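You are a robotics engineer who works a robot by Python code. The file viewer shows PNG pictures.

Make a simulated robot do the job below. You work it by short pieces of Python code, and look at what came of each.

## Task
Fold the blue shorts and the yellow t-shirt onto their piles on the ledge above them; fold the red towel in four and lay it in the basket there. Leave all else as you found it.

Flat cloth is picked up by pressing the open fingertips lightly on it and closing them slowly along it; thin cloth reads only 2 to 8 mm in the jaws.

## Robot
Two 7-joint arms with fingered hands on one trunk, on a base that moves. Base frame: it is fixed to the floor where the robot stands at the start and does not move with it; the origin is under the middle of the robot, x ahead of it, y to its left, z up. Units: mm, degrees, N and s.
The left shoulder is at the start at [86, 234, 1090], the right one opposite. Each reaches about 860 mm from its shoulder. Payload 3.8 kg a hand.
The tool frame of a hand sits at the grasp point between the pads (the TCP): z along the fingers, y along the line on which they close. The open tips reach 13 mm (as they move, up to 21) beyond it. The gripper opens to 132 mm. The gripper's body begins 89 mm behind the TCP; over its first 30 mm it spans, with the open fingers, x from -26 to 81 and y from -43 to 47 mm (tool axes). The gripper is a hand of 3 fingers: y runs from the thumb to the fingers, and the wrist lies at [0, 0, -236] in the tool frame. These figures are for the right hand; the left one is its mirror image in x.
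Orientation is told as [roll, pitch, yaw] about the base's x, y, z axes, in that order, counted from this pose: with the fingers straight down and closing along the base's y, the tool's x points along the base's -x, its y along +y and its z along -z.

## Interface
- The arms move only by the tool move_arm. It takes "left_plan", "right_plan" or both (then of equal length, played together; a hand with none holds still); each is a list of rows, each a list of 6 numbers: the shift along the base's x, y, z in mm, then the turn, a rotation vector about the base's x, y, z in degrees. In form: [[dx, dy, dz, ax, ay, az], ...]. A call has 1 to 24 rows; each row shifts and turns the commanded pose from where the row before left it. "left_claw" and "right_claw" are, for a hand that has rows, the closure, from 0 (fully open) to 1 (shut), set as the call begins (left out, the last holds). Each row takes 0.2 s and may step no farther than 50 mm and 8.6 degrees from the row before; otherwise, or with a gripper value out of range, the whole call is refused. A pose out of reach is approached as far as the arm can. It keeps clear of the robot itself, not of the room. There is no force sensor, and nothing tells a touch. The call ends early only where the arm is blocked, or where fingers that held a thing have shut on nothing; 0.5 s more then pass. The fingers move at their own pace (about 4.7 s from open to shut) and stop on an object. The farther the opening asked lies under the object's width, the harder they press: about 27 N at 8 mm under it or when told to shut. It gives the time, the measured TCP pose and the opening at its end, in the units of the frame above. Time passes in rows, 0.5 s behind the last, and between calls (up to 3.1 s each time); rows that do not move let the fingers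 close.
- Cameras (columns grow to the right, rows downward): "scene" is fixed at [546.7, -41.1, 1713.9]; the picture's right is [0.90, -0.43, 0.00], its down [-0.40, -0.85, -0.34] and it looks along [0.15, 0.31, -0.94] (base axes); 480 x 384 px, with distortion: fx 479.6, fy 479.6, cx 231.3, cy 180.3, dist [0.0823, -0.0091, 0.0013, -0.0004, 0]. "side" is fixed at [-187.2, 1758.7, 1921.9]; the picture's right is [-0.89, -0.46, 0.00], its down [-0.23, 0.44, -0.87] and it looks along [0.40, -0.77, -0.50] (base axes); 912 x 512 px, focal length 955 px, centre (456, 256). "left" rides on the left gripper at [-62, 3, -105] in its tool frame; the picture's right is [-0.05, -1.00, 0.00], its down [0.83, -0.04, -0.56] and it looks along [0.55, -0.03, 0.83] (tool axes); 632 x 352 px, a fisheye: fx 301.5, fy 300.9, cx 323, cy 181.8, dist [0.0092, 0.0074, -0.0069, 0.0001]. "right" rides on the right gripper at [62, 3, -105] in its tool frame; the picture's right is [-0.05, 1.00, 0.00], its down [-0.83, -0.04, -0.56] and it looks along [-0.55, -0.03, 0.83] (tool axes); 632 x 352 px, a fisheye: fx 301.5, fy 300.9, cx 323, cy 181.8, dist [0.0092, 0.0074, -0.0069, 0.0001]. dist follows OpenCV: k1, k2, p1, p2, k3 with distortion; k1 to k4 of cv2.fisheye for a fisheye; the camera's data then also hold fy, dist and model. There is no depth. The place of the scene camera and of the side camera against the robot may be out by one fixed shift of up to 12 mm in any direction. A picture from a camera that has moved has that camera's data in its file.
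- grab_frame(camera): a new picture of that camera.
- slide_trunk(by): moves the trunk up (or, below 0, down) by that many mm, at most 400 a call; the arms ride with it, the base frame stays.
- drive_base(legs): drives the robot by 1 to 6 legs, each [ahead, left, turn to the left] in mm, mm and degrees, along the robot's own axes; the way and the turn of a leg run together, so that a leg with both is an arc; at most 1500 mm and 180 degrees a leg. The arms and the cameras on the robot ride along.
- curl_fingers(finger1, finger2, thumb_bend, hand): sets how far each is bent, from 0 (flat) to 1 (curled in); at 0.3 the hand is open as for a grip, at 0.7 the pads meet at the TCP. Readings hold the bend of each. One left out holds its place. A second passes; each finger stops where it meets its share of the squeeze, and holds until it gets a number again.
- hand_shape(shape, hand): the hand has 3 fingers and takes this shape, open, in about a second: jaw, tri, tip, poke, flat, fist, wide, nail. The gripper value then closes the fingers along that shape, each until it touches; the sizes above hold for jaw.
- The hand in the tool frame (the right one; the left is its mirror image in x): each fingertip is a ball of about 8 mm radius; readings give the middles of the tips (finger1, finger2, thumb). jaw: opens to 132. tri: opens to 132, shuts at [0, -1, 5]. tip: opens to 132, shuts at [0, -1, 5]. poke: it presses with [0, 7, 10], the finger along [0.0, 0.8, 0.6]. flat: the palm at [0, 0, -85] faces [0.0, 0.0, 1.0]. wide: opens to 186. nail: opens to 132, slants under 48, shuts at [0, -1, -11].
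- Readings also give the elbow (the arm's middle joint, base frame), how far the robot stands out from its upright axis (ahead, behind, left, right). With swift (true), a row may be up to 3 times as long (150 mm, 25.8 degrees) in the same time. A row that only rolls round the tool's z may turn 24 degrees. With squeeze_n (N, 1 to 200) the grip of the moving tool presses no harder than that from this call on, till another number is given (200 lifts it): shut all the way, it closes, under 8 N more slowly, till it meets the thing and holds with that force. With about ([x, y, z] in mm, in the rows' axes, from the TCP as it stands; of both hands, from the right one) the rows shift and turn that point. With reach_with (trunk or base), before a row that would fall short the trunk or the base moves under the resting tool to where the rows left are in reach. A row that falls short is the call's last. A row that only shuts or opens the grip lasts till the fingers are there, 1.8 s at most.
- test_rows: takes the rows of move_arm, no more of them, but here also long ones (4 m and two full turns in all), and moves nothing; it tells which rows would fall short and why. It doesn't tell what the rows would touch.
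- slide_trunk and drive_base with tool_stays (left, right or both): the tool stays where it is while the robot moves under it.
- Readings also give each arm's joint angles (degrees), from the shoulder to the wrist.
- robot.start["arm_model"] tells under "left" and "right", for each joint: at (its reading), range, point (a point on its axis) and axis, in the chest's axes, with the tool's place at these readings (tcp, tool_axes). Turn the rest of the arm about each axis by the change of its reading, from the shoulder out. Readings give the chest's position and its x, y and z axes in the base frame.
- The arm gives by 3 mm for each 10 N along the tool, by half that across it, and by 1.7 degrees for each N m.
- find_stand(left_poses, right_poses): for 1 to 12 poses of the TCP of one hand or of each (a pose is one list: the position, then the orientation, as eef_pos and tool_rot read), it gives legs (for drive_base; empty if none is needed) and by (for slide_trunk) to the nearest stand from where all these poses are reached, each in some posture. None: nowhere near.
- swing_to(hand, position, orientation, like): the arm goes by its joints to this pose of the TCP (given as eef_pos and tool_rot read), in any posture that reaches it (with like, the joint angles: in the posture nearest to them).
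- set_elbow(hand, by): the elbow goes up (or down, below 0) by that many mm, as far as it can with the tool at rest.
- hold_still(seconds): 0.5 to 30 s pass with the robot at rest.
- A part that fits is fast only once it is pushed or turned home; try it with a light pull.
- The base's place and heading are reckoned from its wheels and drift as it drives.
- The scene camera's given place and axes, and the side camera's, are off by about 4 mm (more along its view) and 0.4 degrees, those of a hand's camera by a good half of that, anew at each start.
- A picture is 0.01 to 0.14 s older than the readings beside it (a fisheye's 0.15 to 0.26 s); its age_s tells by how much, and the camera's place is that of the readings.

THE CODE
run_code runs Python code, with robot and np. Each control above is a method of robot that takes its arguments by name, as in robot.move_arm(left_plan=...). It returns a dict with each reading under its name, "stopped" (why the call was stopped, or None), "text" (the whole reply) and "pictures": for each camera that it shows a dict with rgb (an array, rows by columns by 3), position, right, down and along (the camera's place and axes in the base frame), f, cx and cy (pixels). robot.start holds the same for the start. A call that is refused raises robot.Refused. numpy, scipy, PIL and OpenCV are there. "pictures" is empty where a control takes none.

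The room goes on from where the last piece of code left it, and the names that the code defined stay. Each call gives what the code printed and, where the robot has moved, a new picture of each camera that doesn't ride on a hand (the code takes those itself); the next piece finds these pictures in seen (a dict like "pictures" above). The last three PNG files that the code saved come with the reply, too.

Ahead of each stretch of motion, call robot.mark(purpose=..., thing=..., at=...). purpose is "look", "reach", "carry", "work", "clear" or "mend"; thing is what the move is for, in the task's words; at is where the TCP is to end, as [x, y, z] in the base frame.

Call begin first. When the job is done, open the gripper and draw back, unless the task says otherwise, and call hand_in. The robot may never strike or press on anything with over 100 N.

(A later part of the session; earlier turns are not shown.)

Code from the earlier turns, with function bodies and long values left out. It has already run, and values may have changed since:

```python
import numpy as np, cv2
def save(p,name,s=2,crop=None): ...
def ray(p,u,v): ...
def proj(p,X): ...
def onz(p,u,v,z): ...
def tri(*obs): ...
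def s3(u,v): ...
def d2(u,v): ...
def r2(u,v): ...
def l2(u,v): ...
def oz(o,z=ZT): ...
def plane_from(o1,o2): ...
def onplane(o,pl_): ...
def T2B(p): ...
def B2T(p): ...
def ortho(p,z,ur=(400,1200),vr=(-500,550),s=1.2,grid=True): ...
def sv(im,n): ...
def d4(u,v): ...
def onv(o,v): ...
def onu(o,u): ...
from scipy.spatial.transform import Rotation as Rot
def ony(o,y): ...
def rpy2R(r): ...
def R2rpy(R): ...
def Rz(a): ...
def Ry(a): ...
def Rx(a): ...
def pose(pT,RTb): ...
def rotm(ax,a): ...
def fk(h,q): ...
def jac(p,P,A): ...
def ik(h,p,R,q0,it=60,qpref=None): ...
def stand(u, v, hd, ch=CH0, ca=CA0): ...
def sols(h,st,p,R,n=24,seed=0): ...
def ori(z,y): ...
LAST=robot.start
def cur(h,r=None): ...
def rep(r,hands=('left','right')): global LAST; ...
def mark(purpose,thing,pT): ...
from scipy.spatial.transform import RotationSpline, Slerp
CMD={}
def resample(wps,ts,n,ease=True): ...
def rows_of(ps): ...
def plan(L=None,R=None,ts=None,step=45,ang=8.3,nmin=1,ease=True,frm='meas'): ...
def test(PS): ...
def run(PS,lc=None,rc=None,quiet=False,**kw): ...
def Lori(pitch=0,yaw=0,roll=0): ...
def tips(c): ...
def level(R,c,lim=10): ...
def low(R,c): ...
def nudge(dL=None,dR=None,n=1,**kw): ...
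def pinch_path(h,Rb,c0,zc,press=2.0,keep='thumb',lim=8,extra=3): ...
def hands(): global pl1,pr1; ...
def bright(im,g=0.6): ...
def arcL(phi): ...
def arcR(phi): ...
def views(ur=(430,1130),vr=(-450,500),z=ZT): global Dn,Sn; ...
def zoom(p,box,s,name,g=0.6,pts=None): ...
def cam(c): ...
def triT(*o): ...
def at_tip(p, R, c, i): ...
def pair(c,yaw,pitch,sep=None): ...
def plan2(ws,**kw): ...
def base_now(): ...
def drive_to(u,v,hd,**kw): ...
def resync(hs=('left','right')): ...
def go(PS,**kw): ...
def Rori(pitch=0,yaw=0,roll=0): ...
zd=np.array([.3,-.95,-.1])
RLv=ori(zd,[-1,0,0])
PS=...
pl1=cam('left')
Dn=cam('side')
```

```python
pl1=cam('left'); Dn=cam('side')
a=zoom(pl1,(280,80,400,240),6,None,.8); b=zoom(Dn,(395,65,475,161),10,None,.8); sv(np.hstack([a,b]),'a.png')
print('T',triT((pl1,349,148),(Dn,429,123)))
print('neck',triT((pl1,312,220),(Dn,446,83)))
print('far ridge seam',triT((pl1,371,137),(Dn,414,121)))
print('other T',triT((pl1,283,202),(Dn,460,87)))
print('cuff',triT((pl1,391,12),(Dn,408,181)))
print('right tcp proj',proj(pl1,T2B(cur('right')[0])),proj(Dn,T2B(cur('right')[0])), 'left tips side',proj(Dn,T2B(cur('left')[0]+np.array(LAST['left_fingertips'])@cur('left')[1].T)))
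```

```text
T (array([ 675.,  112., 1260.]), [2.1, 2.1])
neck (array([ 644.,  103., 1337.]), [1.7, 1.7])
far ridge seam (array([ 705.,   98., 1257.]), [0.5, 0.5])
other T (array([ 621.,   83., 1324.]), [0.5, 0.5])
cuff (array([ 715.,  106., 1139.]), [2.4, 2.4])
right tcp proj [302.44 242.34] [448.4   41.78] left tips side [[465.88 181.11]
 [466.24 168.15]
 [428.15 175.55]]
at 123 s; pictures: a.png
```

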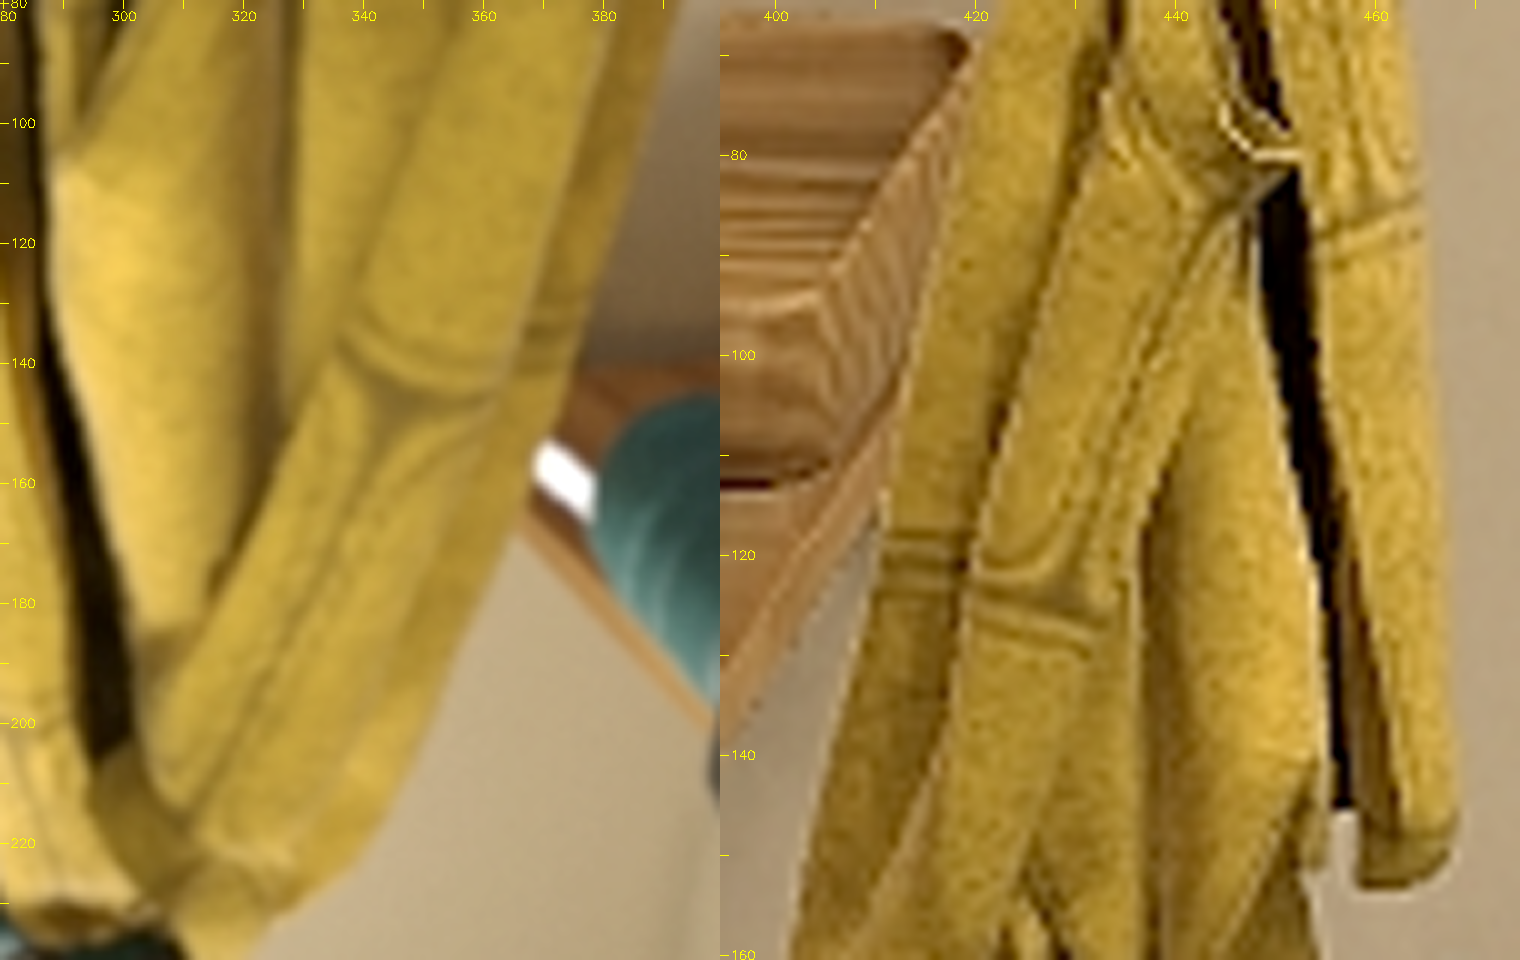

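```python
plA=pl1
zg=np.array([.2,-.97,-.08]); RLg=ori(zg,[-.93,-.15,-.35])
mark('reach','yellow t-shirt',[678,108,1257])
r=go(plan(L=[(np.array([678,108,1257])-38*zg,RLg)],frm='cmd',step=25,nmin=5),lc=.72)
pl1=cam('left'); _=zoom(pl1,(180,40,480,300),5,'b.png',.8,pts=[[675,112,1260],[675,119,1257]])
```

```text
6 rows: every row is in reach
left T [ 670.8  145.1 1259.4] z [0.2, -0.98, -0.08] y [-0.92, -0.16, -0.35] open 36.4 elbow [ 504.  537. 1056.] q [95, 49, -16, 99, -76, 55, 57]
t 124.3 base [76.9, 192.0, 17.2] chest [115.7, 201.3, 1079.5]
at 124 s; pictures: scene, side, b.png
```

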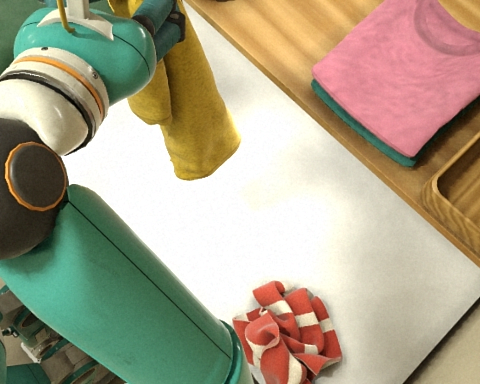

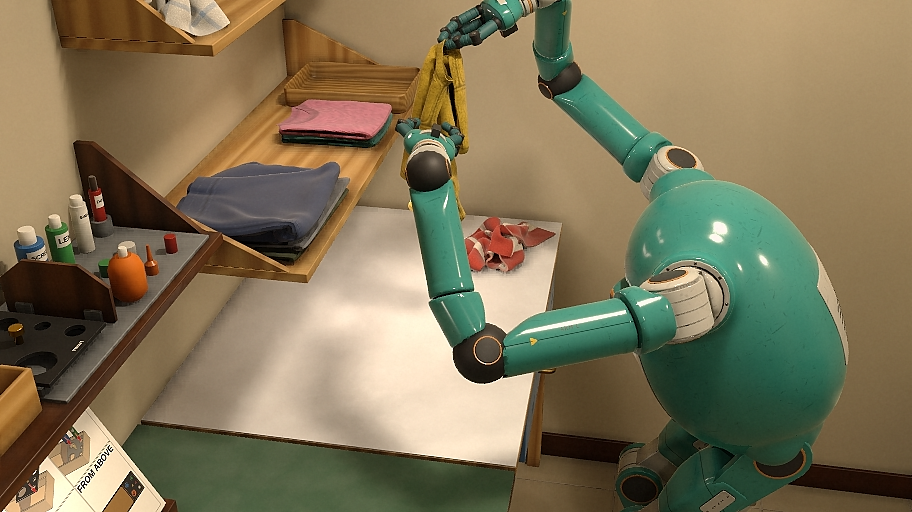

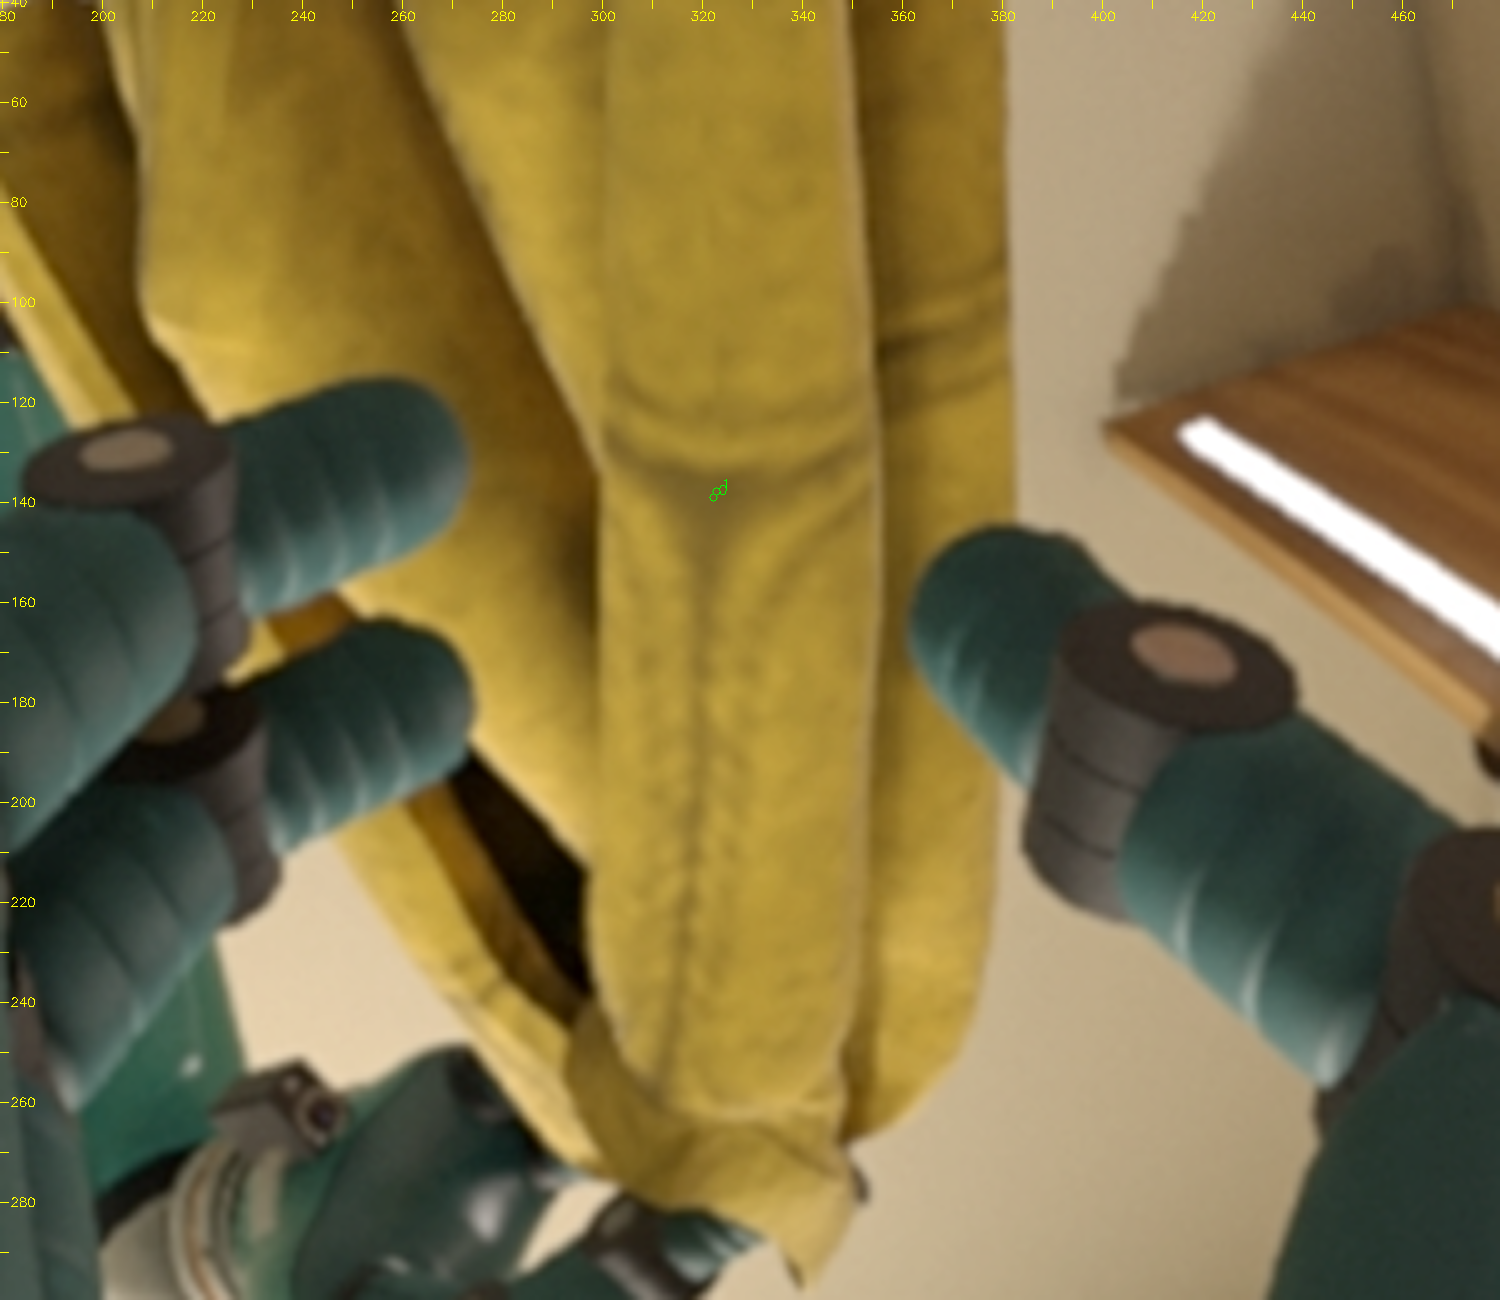

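```python
print(B2T(plA['position']),B2T(pl1['position']))
print('T',triT((plA,346,147),(pl1,321,139)))
print('edge L',triT((plA,336,139),(pl1,300,130)),'edge R',triT((plA,363,145),(pl1,355,126)))
print('neck',triT((plA,310,216),(pl1,312,260)))
print('far',triT((plA,372,137),(pl1,368,108)))
print('T with side',triT((pl1,321,139),(Dn,430.5,123)))
```

```text
[ 579.32  339.58 1163.1 ] [ 665.85  255.22 1209.  ]
T (array([ 674.,  112., 1259.]), [0.4, 0.4])
edge L (array([ 666.,  109., 1252.]), [0.3, 0.3]) edge R (array([ 694.,  106., 1262.]), [0.1, 0.1])
neck (array([ 644.,  108., 1332.]), [2.8, 2.8])
far (array([ 704.,  103., 1255.]), [0.0, 0.0])
T with side (array([ 673.,  109., 1260.]), [1.8, 1.8])
at 124 s; pictures: none, as the robot has not moved
```

```python
PS=plan(L=[([675,101,1255],RLg)],frm='cmd',step=20); r=go(PS)
pl1=cam('left'); a=zoom(pl1,(180,40,480,300),3,None,.8)
r=nudge(dL=[0,0,0],n=2,lc=1)
pl1=cam('left'); b=zoom(pl1,(180,40,480,300),3,None,.8); sv(np.hstack([a,b]),'b.png')
```

```text
3 rows: every row is in reach
left T [ 674.8  101.3 1254.4] z [0.2, -0.98, -0.08] y [-0.92, -0.16, -0.35] open 36.4 elbow [ 517.  510. 1060.] q [98, 45, -21, 98, -80, 52, 59]
t 125.5 base [76.9, 192.0, 17.2] chest [115.8, 201.3, 1079.5]
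left cmd [ 675.  101. 1255.] err [-0.1  0.5 -0.7] rot [-0.1  0.1  0.1] [[-12.0, 5.2, 7.7], [11.5, 3.9, 5.7], [-0.3, -4.6, 5.4]] 0.0
at 128 s; pictures: scene, side, b.png
```

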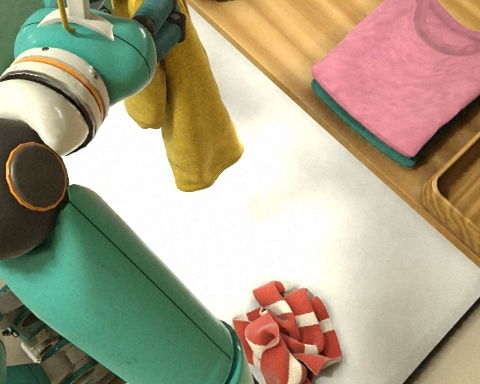

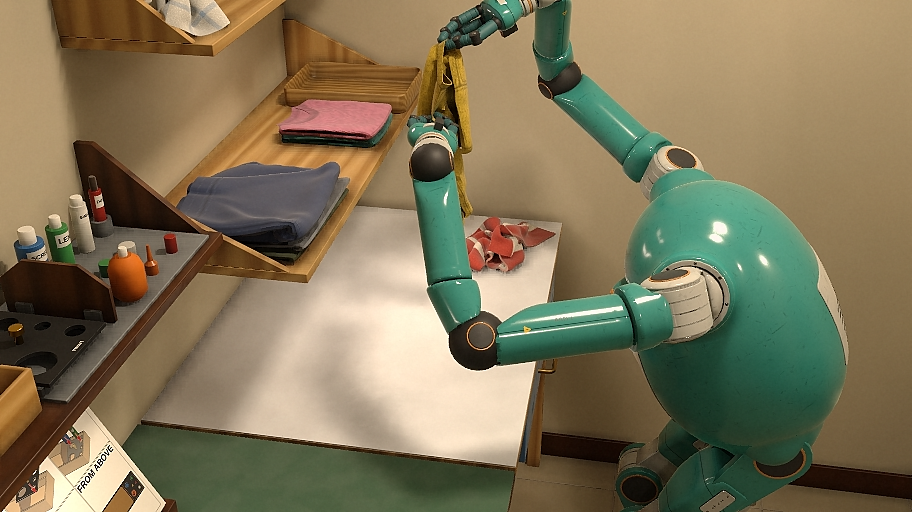

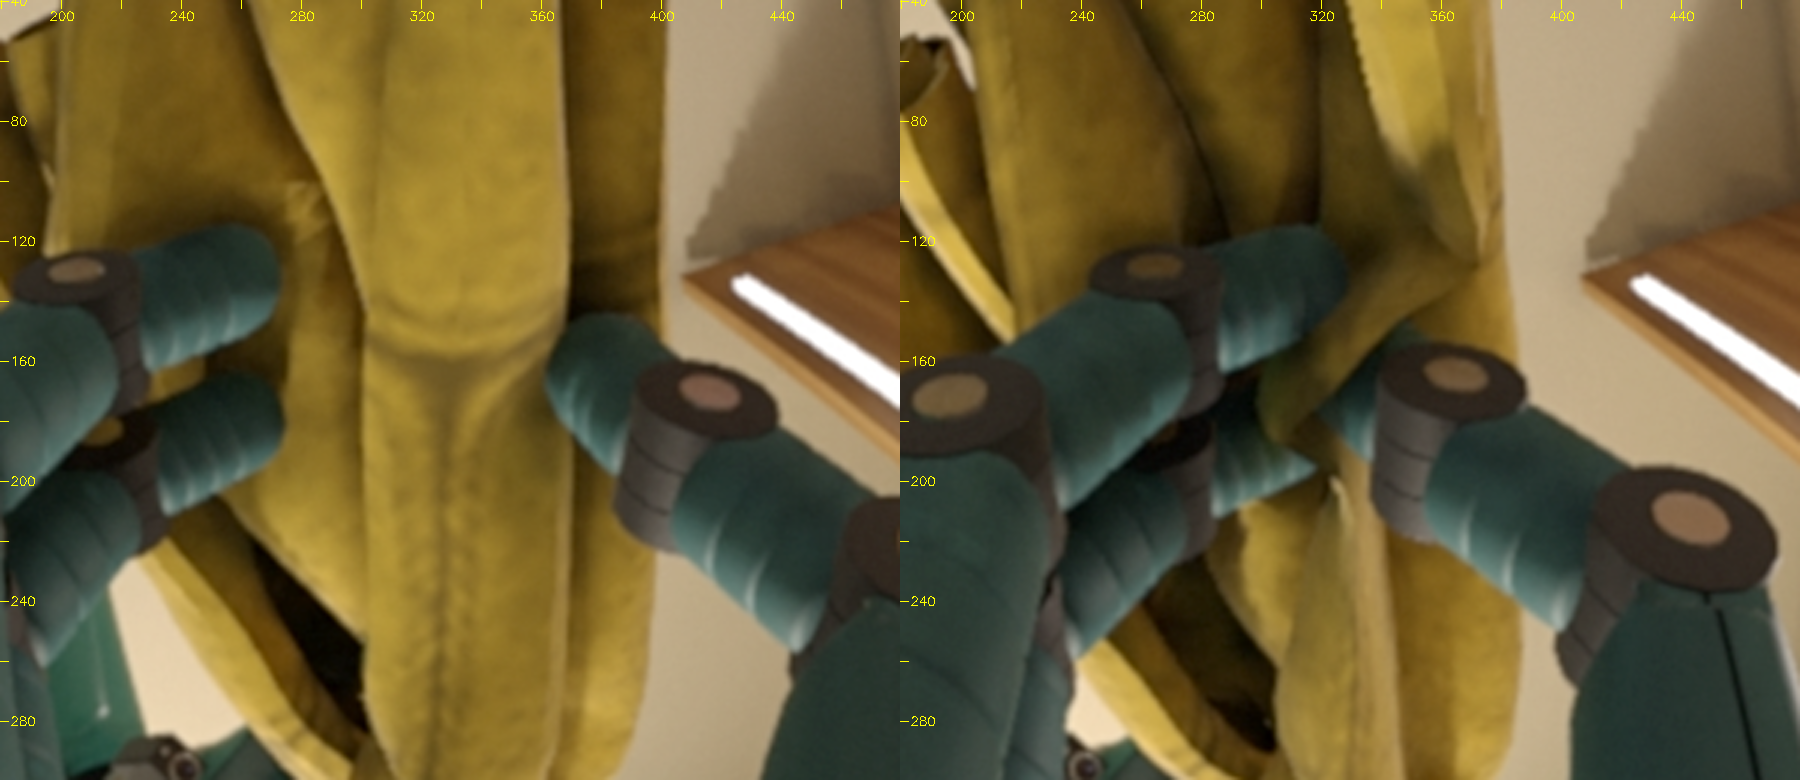

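```python
mark('work','yellow t-shirt',[655,235,1325])
RL2=ori([.33,-.42,-.84],[-.93,-.1,-.3]); RR2=ori([.4,.85,-.33],[.9,-.42,0])
sl=lambda A,B,t: Slerp([0,1],Rot.from_matrix([A,B]))(t).as_matrix()
PS=plan(L=[([668,140,1275],sl(RLg,RL2,.25)),([665,190,1300],sl(RLg,RL2,.55)),([655,235,1325],RL2)],R=[([647,42,1375],sl(CMD['right'][1],RR2,.2)),([648,50,1310],sl(CMD['right'][1],RR2,.5)),([650,150,1205],RR2)],frm='cmd',step=30)
print([round(np.linalg.norm(a[0]-b[0])) for a,b in zip(PS['left'],PS['right'])])
r=go(PS)
hands(); _=zoom(cam('side'),(300,0,600,340),4,'a.png',.8)
```

```text
[154, 150, 145, 141, 137, 139, 144, 149, 152, 152, 151, 149, 147]
12 rows: every row is in reach
left T [ 655.3  235.4 1323.9] z [0.33, -0.42, -0.84] y [-0.94, -0.11, -0.32] open 0.0 elbow [ 467.  480. 1287.] q [144, 52, -46, 65, -78, 109, 60]
right T [ 650.7  150.7 1205.6] z [0.4, 0.86, -0.33] y [0.91, -0.42, 0.0] open 0.0 elbow [ 488. -254. 1074.] q [95, 57, -19, 113, -91, 64, -79]
t 131.2 base [77.0, 192.0, 17.2] chest [116.0, 201.3, 1079.5]
at 133 s; pictures: scene, side, hands.png, a.png
```

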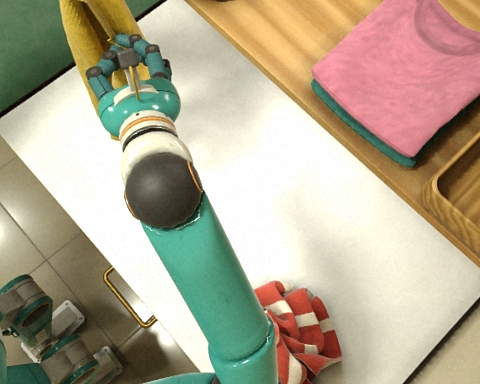

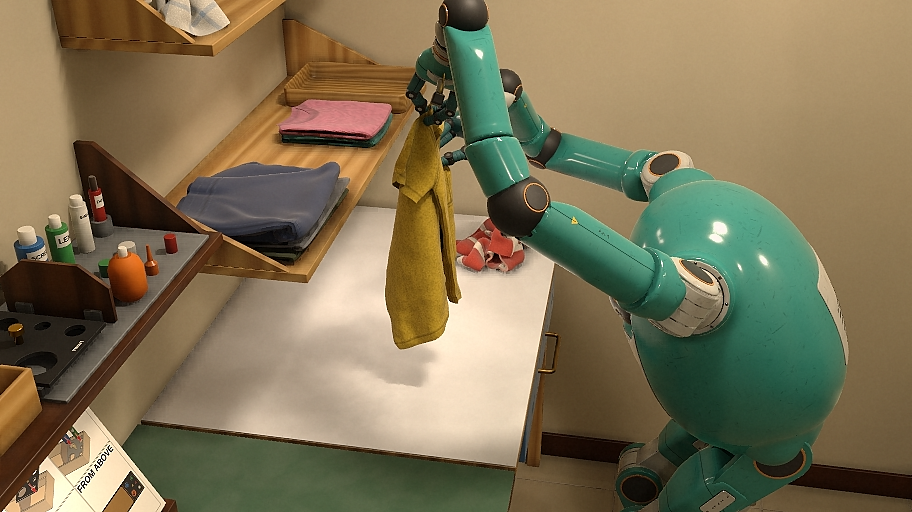

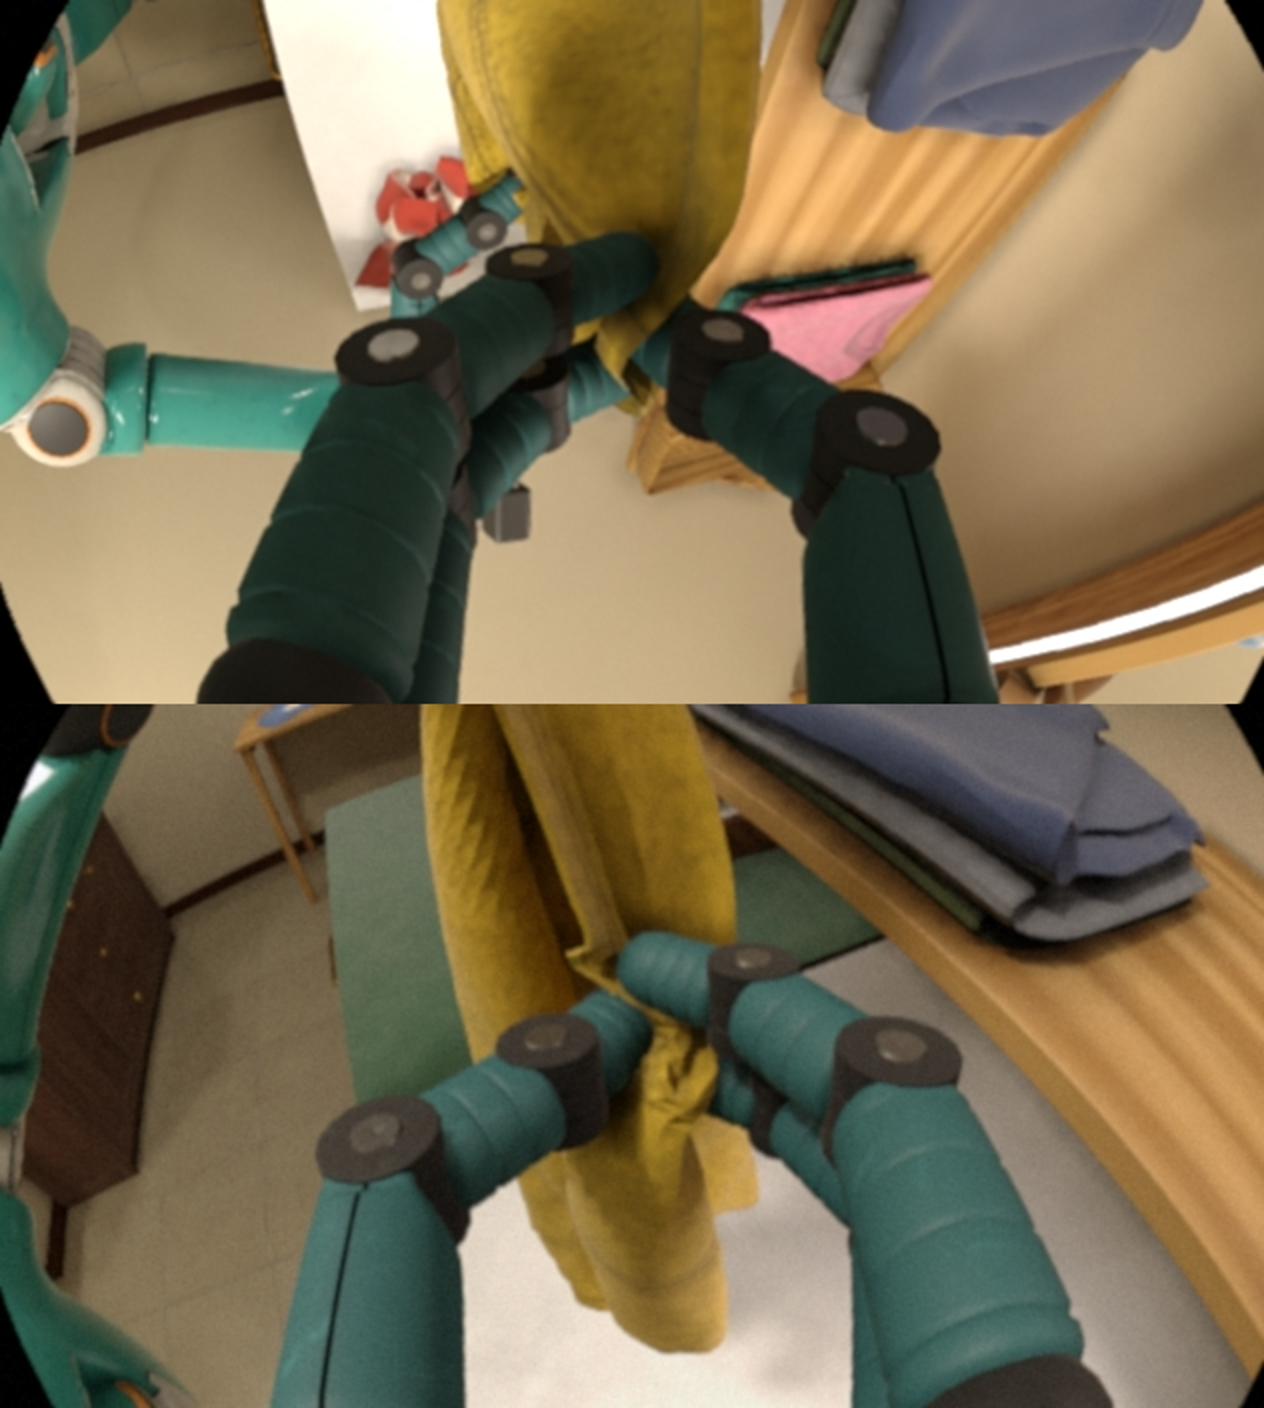

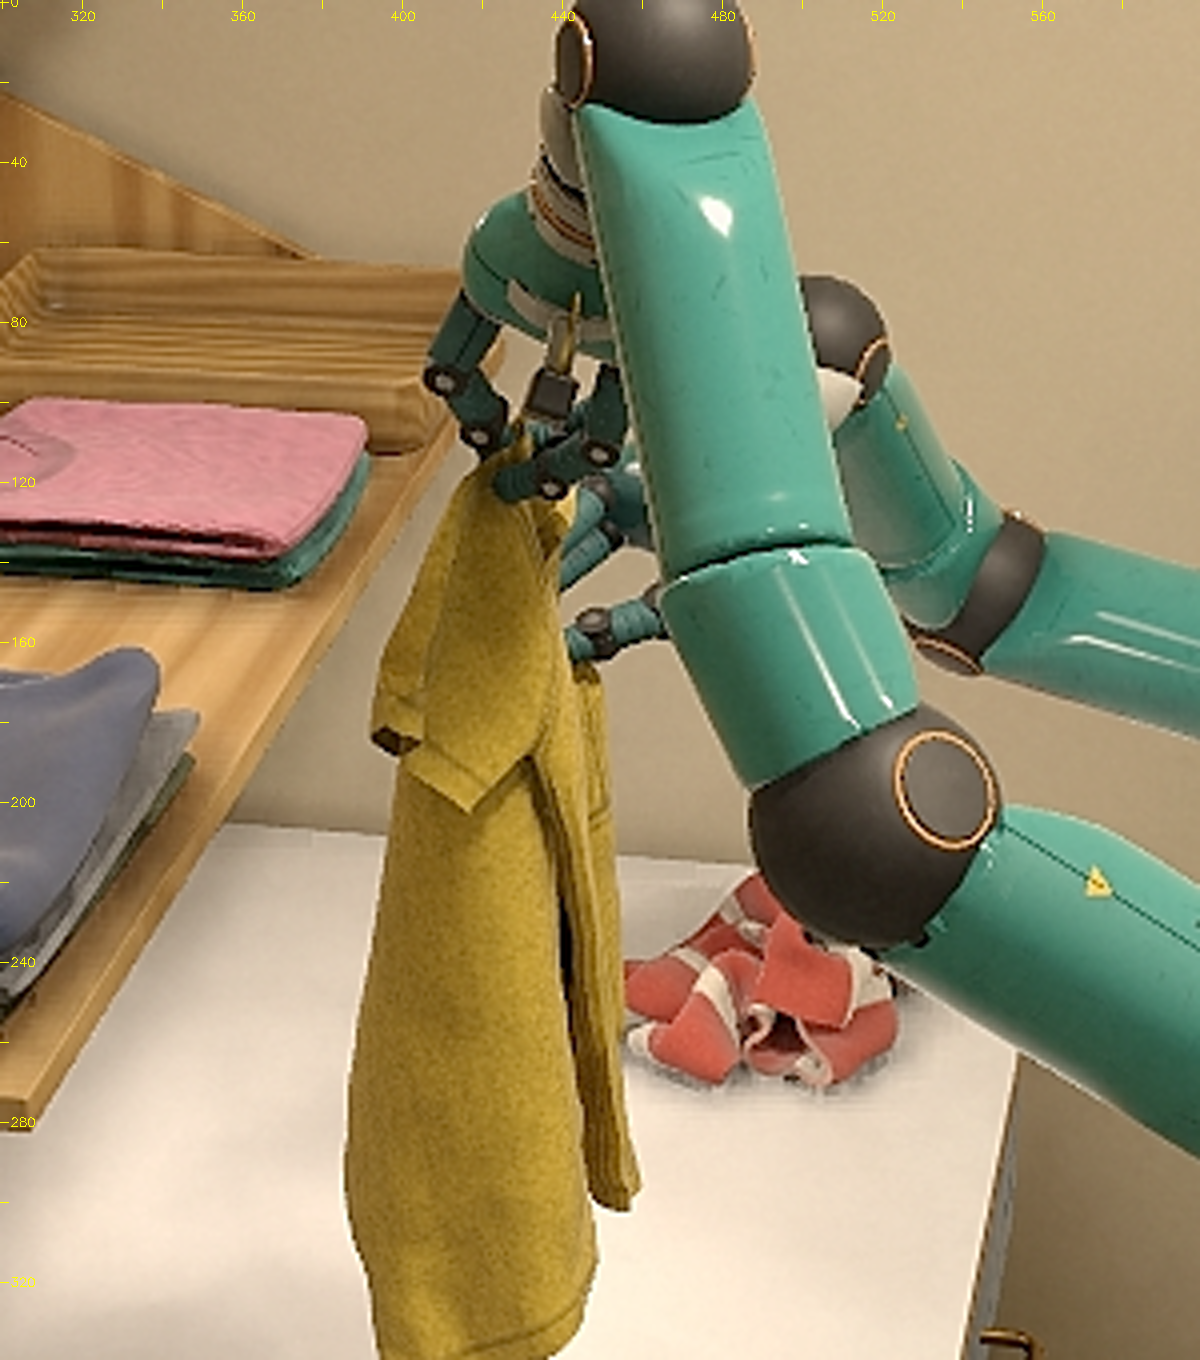

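```python
mark('reach','yellow t-shirt',[650,170,1080])
RR3=ori([.25,.95,-.15],[.96,-.25,0])
PS=plan(R=[([651,156,1198],RR2),([645,140,1195],RR2),([628,85,1165],RR3),([622,70,1115],RR3)],ts=[0,.25,.45,.75,1],frm='cmd',nmin=15,ease=False)
r=go(PS,rc=.65)
pr1=cam('right'); _=zoom(pr1,(120,0,520,352),3,'b.png',.8); _=zoom(cam('side'),(340,60,540,380),4,'a.png',.8)
```

```text
15 rows: every row is in reach
right T [ 622.5   70.6 1115.5] z [0.25, 0.96, -0.15] y [0.97, -0.25, 0.0] open 47.1 elbow [ 402. -303.  946.] q [60, 56, 2, 118, -72, 58, -111]
t 136.2 base [77.0, 192.0, 17.2] chest [115.9, 201.2, 1079.5]
at 137 s; pictures: scene, side, b.png, a.png
```

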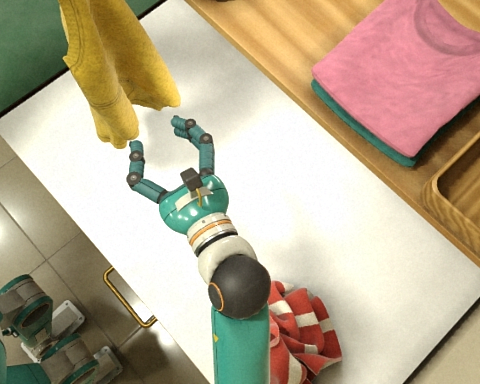

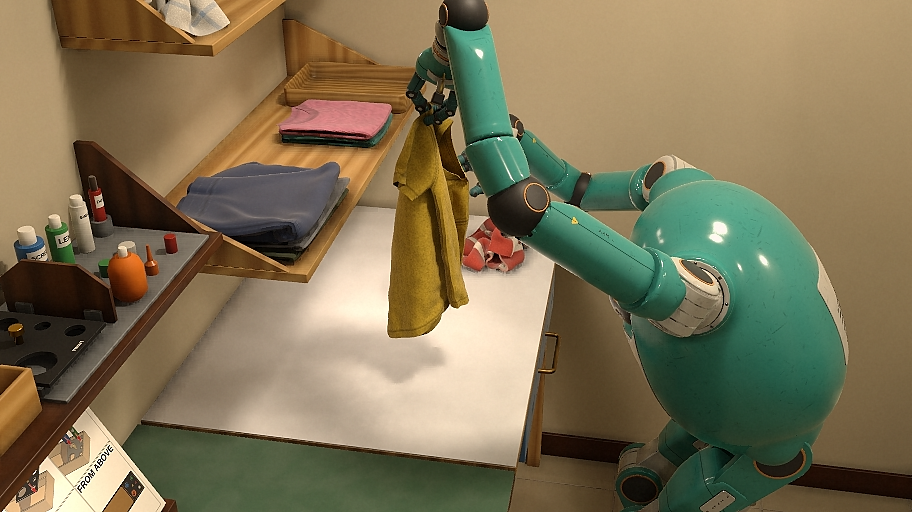

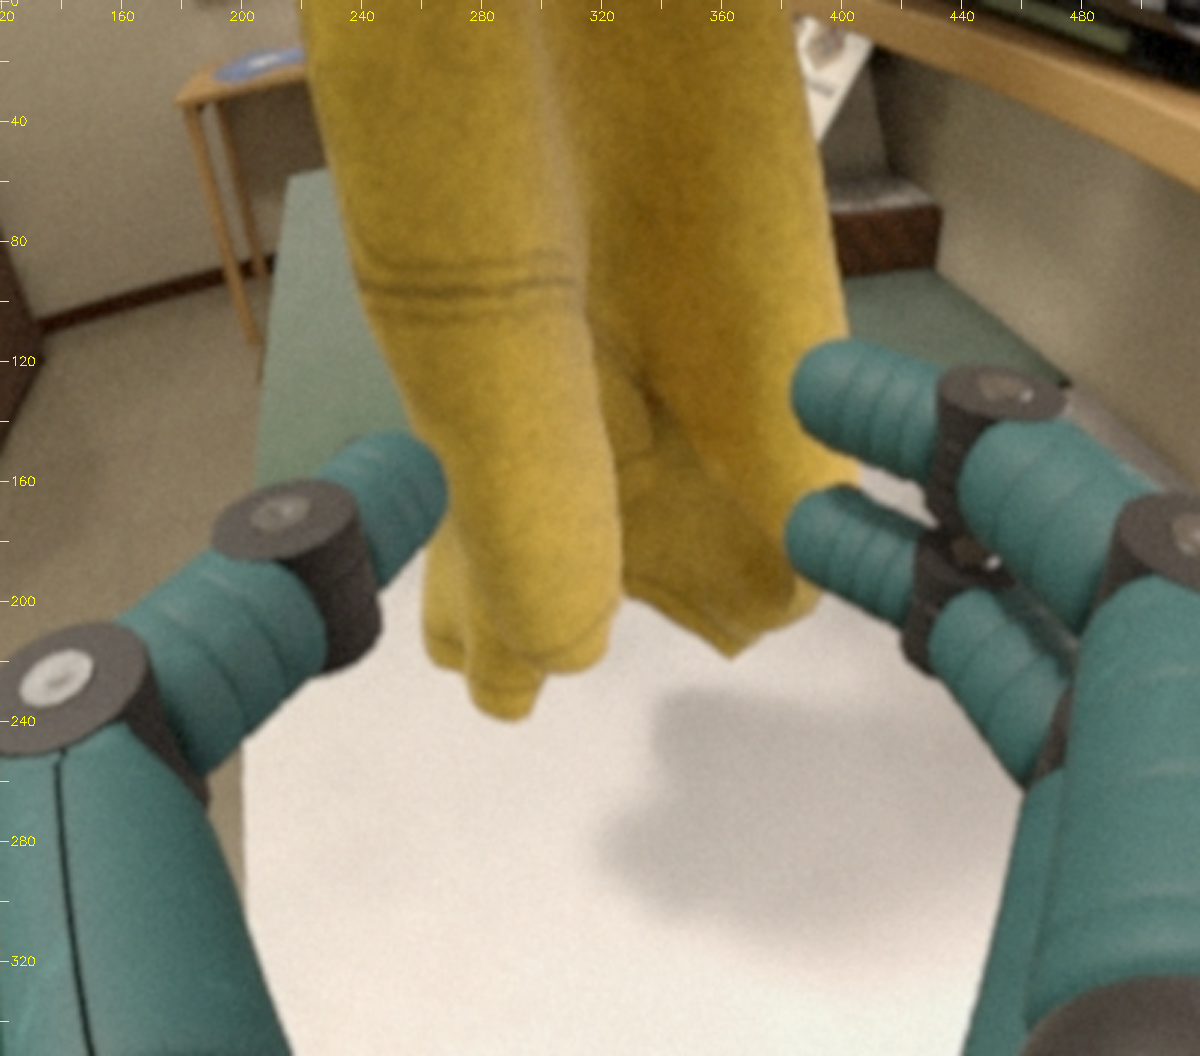

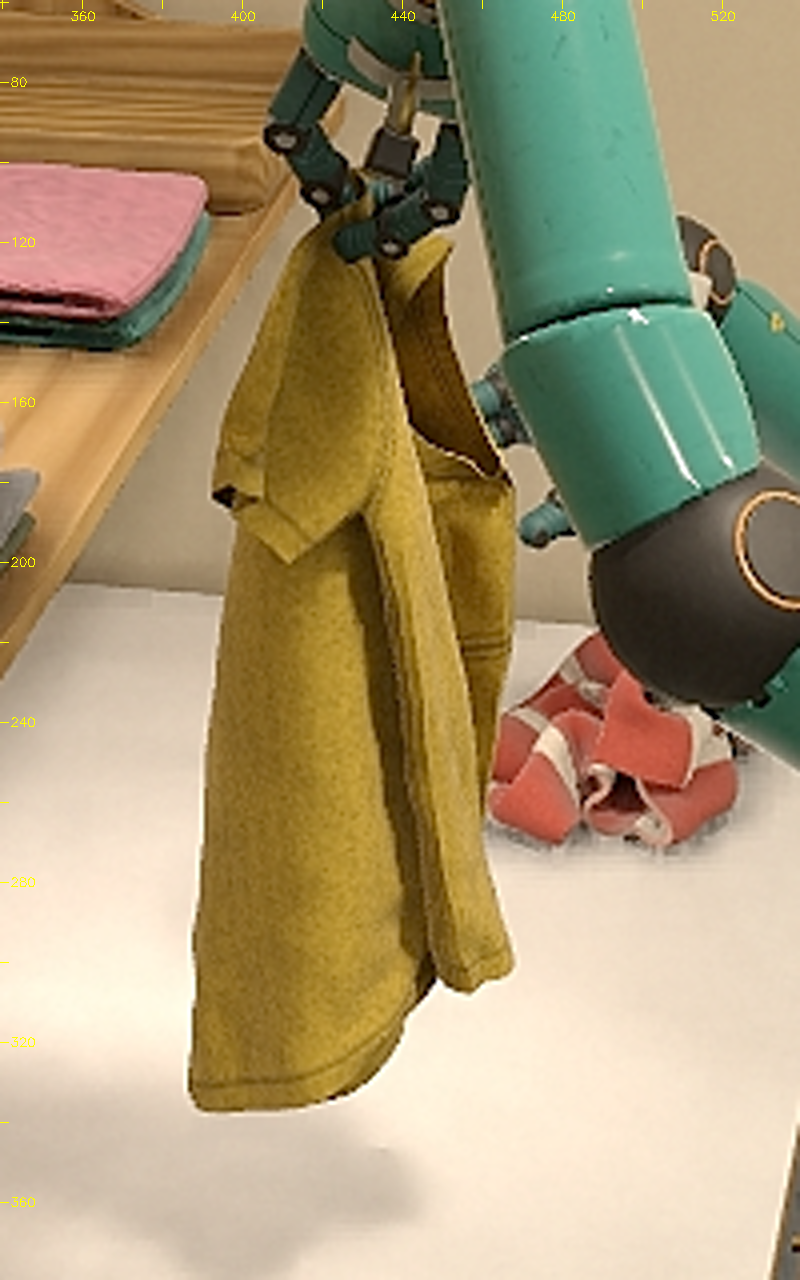

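```python
pr1=cam('right'); Dn=cam('side'); Sn=cam('scene')
a=zoom(pr1,(200,20,360,180),5,None,.8); b=zoom(Dn,(420,160,500,240),10,None,.8); c=zoom(Sn,(50,0,150,160),5,None,.9); sv(np.hstack([a,b,c]),'a.png')
print('T2',triT((pr1,240,93),(Dn,467,221)))
for q,s in [((240,93),(89,101)),((275,96),(100,103)),((312,93),(113,98))]: print(triT((pr1,*q),(Sn,*s)))
```

```text
T2 (array([ 590.,  186., 1103.]), [1.3, 1.3])
(array([ 591.,  186., 1104.]), [0.2, 0.2])
(array([ 609.,  177., 1099.]), [6.9, 6.9])
(array([ 630.,  167., 1102.]), [10.3, 10.3])
at 137 s; pictures: none, as the robot has not moved
```

View /workdir/runs/start0/a.png

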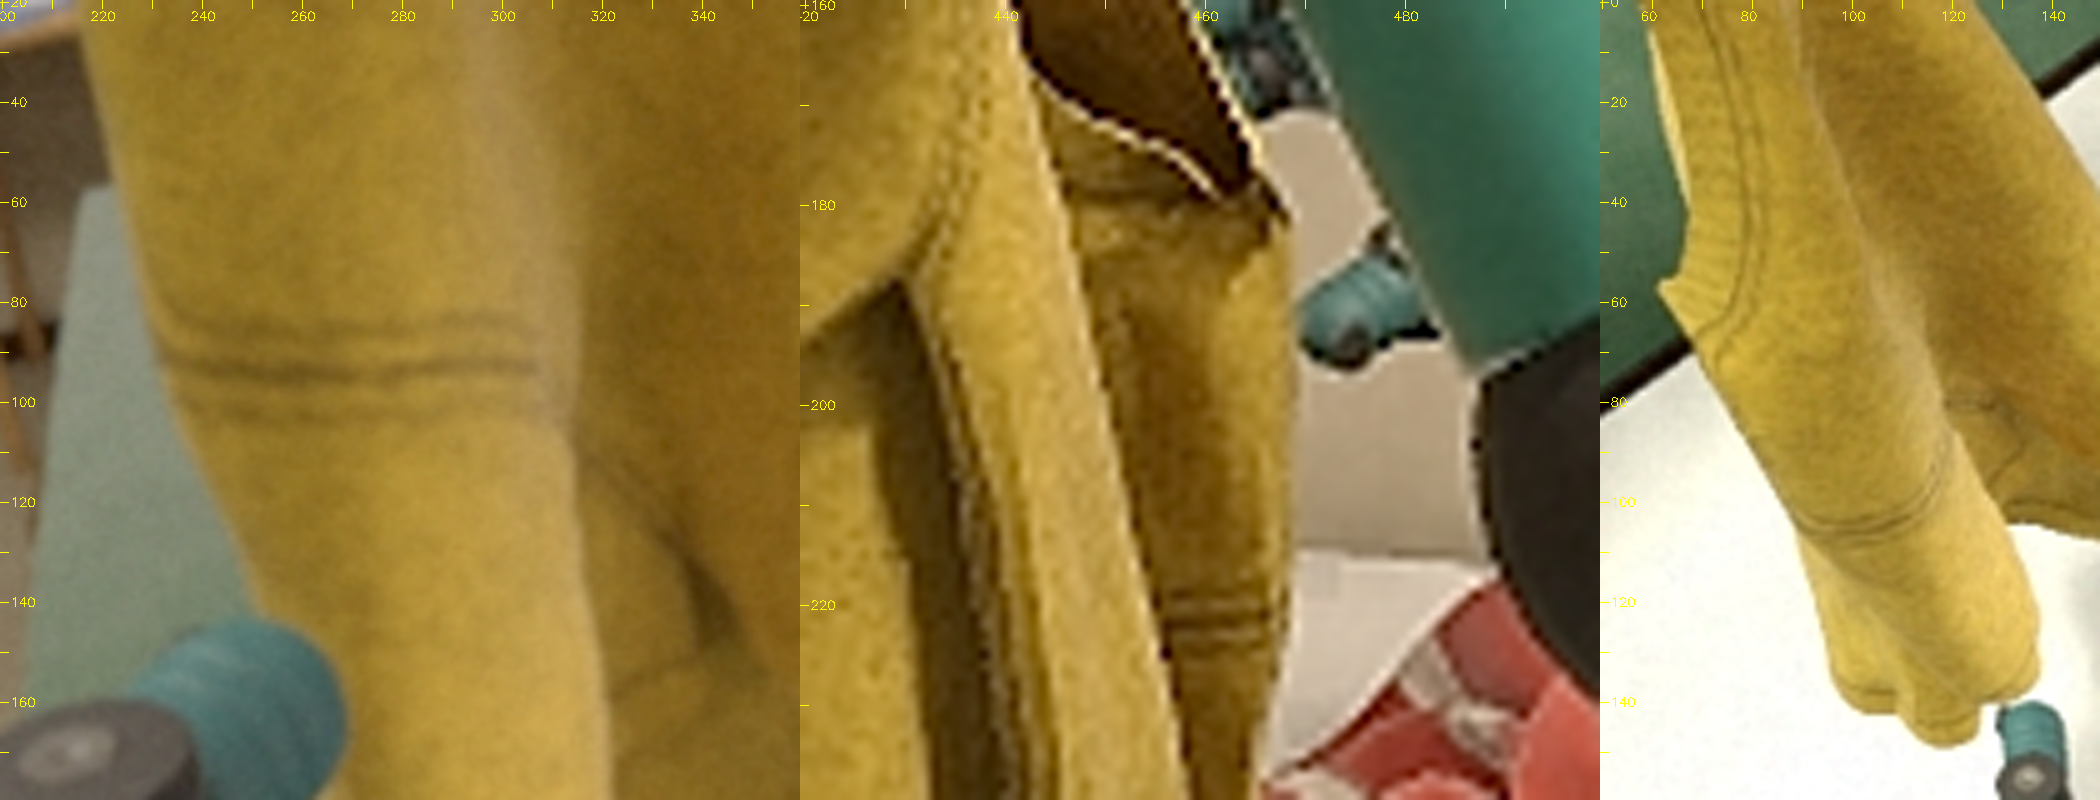

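```python
RL3=Rz(55)@RL2; RR4=ori([.48,.87,-.12],[.87,-.48,0])
r=go(plan(L=[([655,235,1325],RL3)],R=[([622,92,1112],RR4)],frm='cmd',ang=5.5))
```

```text
13 rows: every row is in reach
left T [ 654.9  235.  1325.5] z [0.53, 0.03, -0.85] y [-0.45, -0.83, -0.32] open 0.0 elbow [ 443.  439. 1331.] q [156, 47, -64, 68, -90, 115, 112]
right T [ 623.1   92.1 1111.4] z [0.48, 0.87, -0.12] y [0.88, -0.48, 0.0] open 47.1 elbow [ 394. -314.  951.] q [59, 58, -3, 132, -100, 47, -84]
t 140.3 base [76.9, 192.0, 17.2] chest [115.9, 201.1, 1079.1]
at 140 s; pictures: scene, side
```

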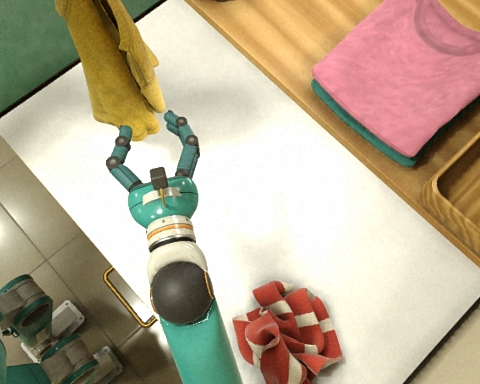

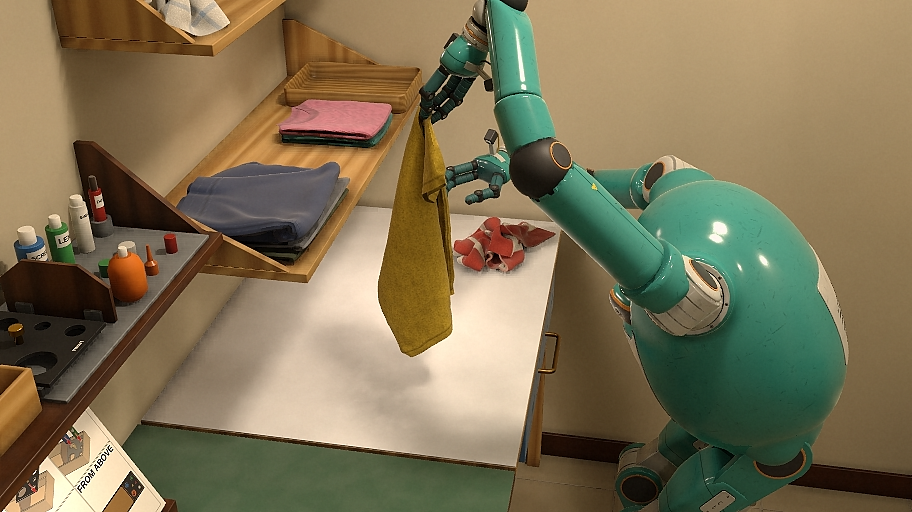

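```python
pr1=cam('right'); Dn=cam('side'); Sn=cam('scene')
a=zoom(pr1,(220,0,420,200),4,None,.8); c=zoom(Sn,(70,20,230,180),5,None,.9); sv(np.hstack([a,c]),'a.png')
```

```text
at 142 s; pictures: a.png
```

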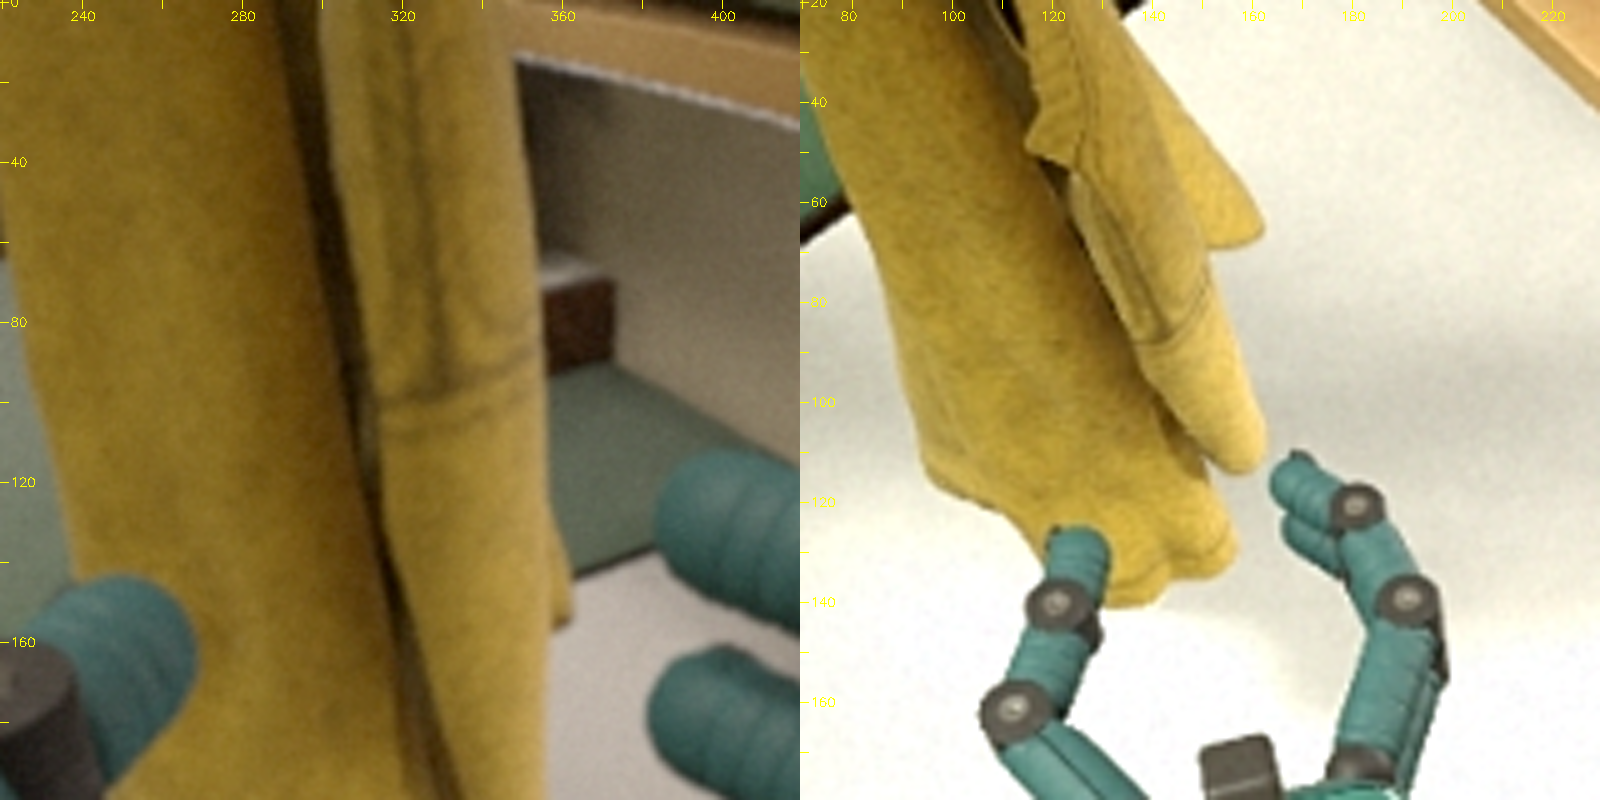

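```python
X,e=triT((pr1,330,97),(Sn,141,87)); print(X,e)
print('tips in scene',proj(Sn,T2B(cur('right')[0]+np.array(LAST['right_fingertips'])@cur('right')[1].T)))
zg=RR4[:,2]; prA=pr1
tgt=X+zg*14+RR4[:,1]*2+[0,0,-2]; print(tgt)
mark('reach','yellow t-shirt',tgt)
r=go(plan(R=[(tgt,RR4)],frm='cmd',step=22,nmin=5),rc=.72)
pr1=cam('right'); _=zoom(pr1,(200,40,460,280),4,'a.png',.8,pts=[X])
```

```text
[ 659.  149. 1112.] [0.6, 0.6]
tips in scene [[168.2  116.79]
 [170.65 126.29]
 [124.4  132.36]]
[ 667.47  160.2  1108.32]
5 rows: every row is in reach
right T [ 668.6  160.3 1108.1] z [0.48, 0.87, -0.12] y [0.88, -0.48, 0.0] open 35.9 elbow [ 450. -253.  950.] q [71, 49, -17, 123, -112, 48, -80]
t 143.0 base [77.0, 192.0, 17.2] chest [116.0, 201.4, 1079.1]
at 143 s; pictures: scene, side, a.png
```

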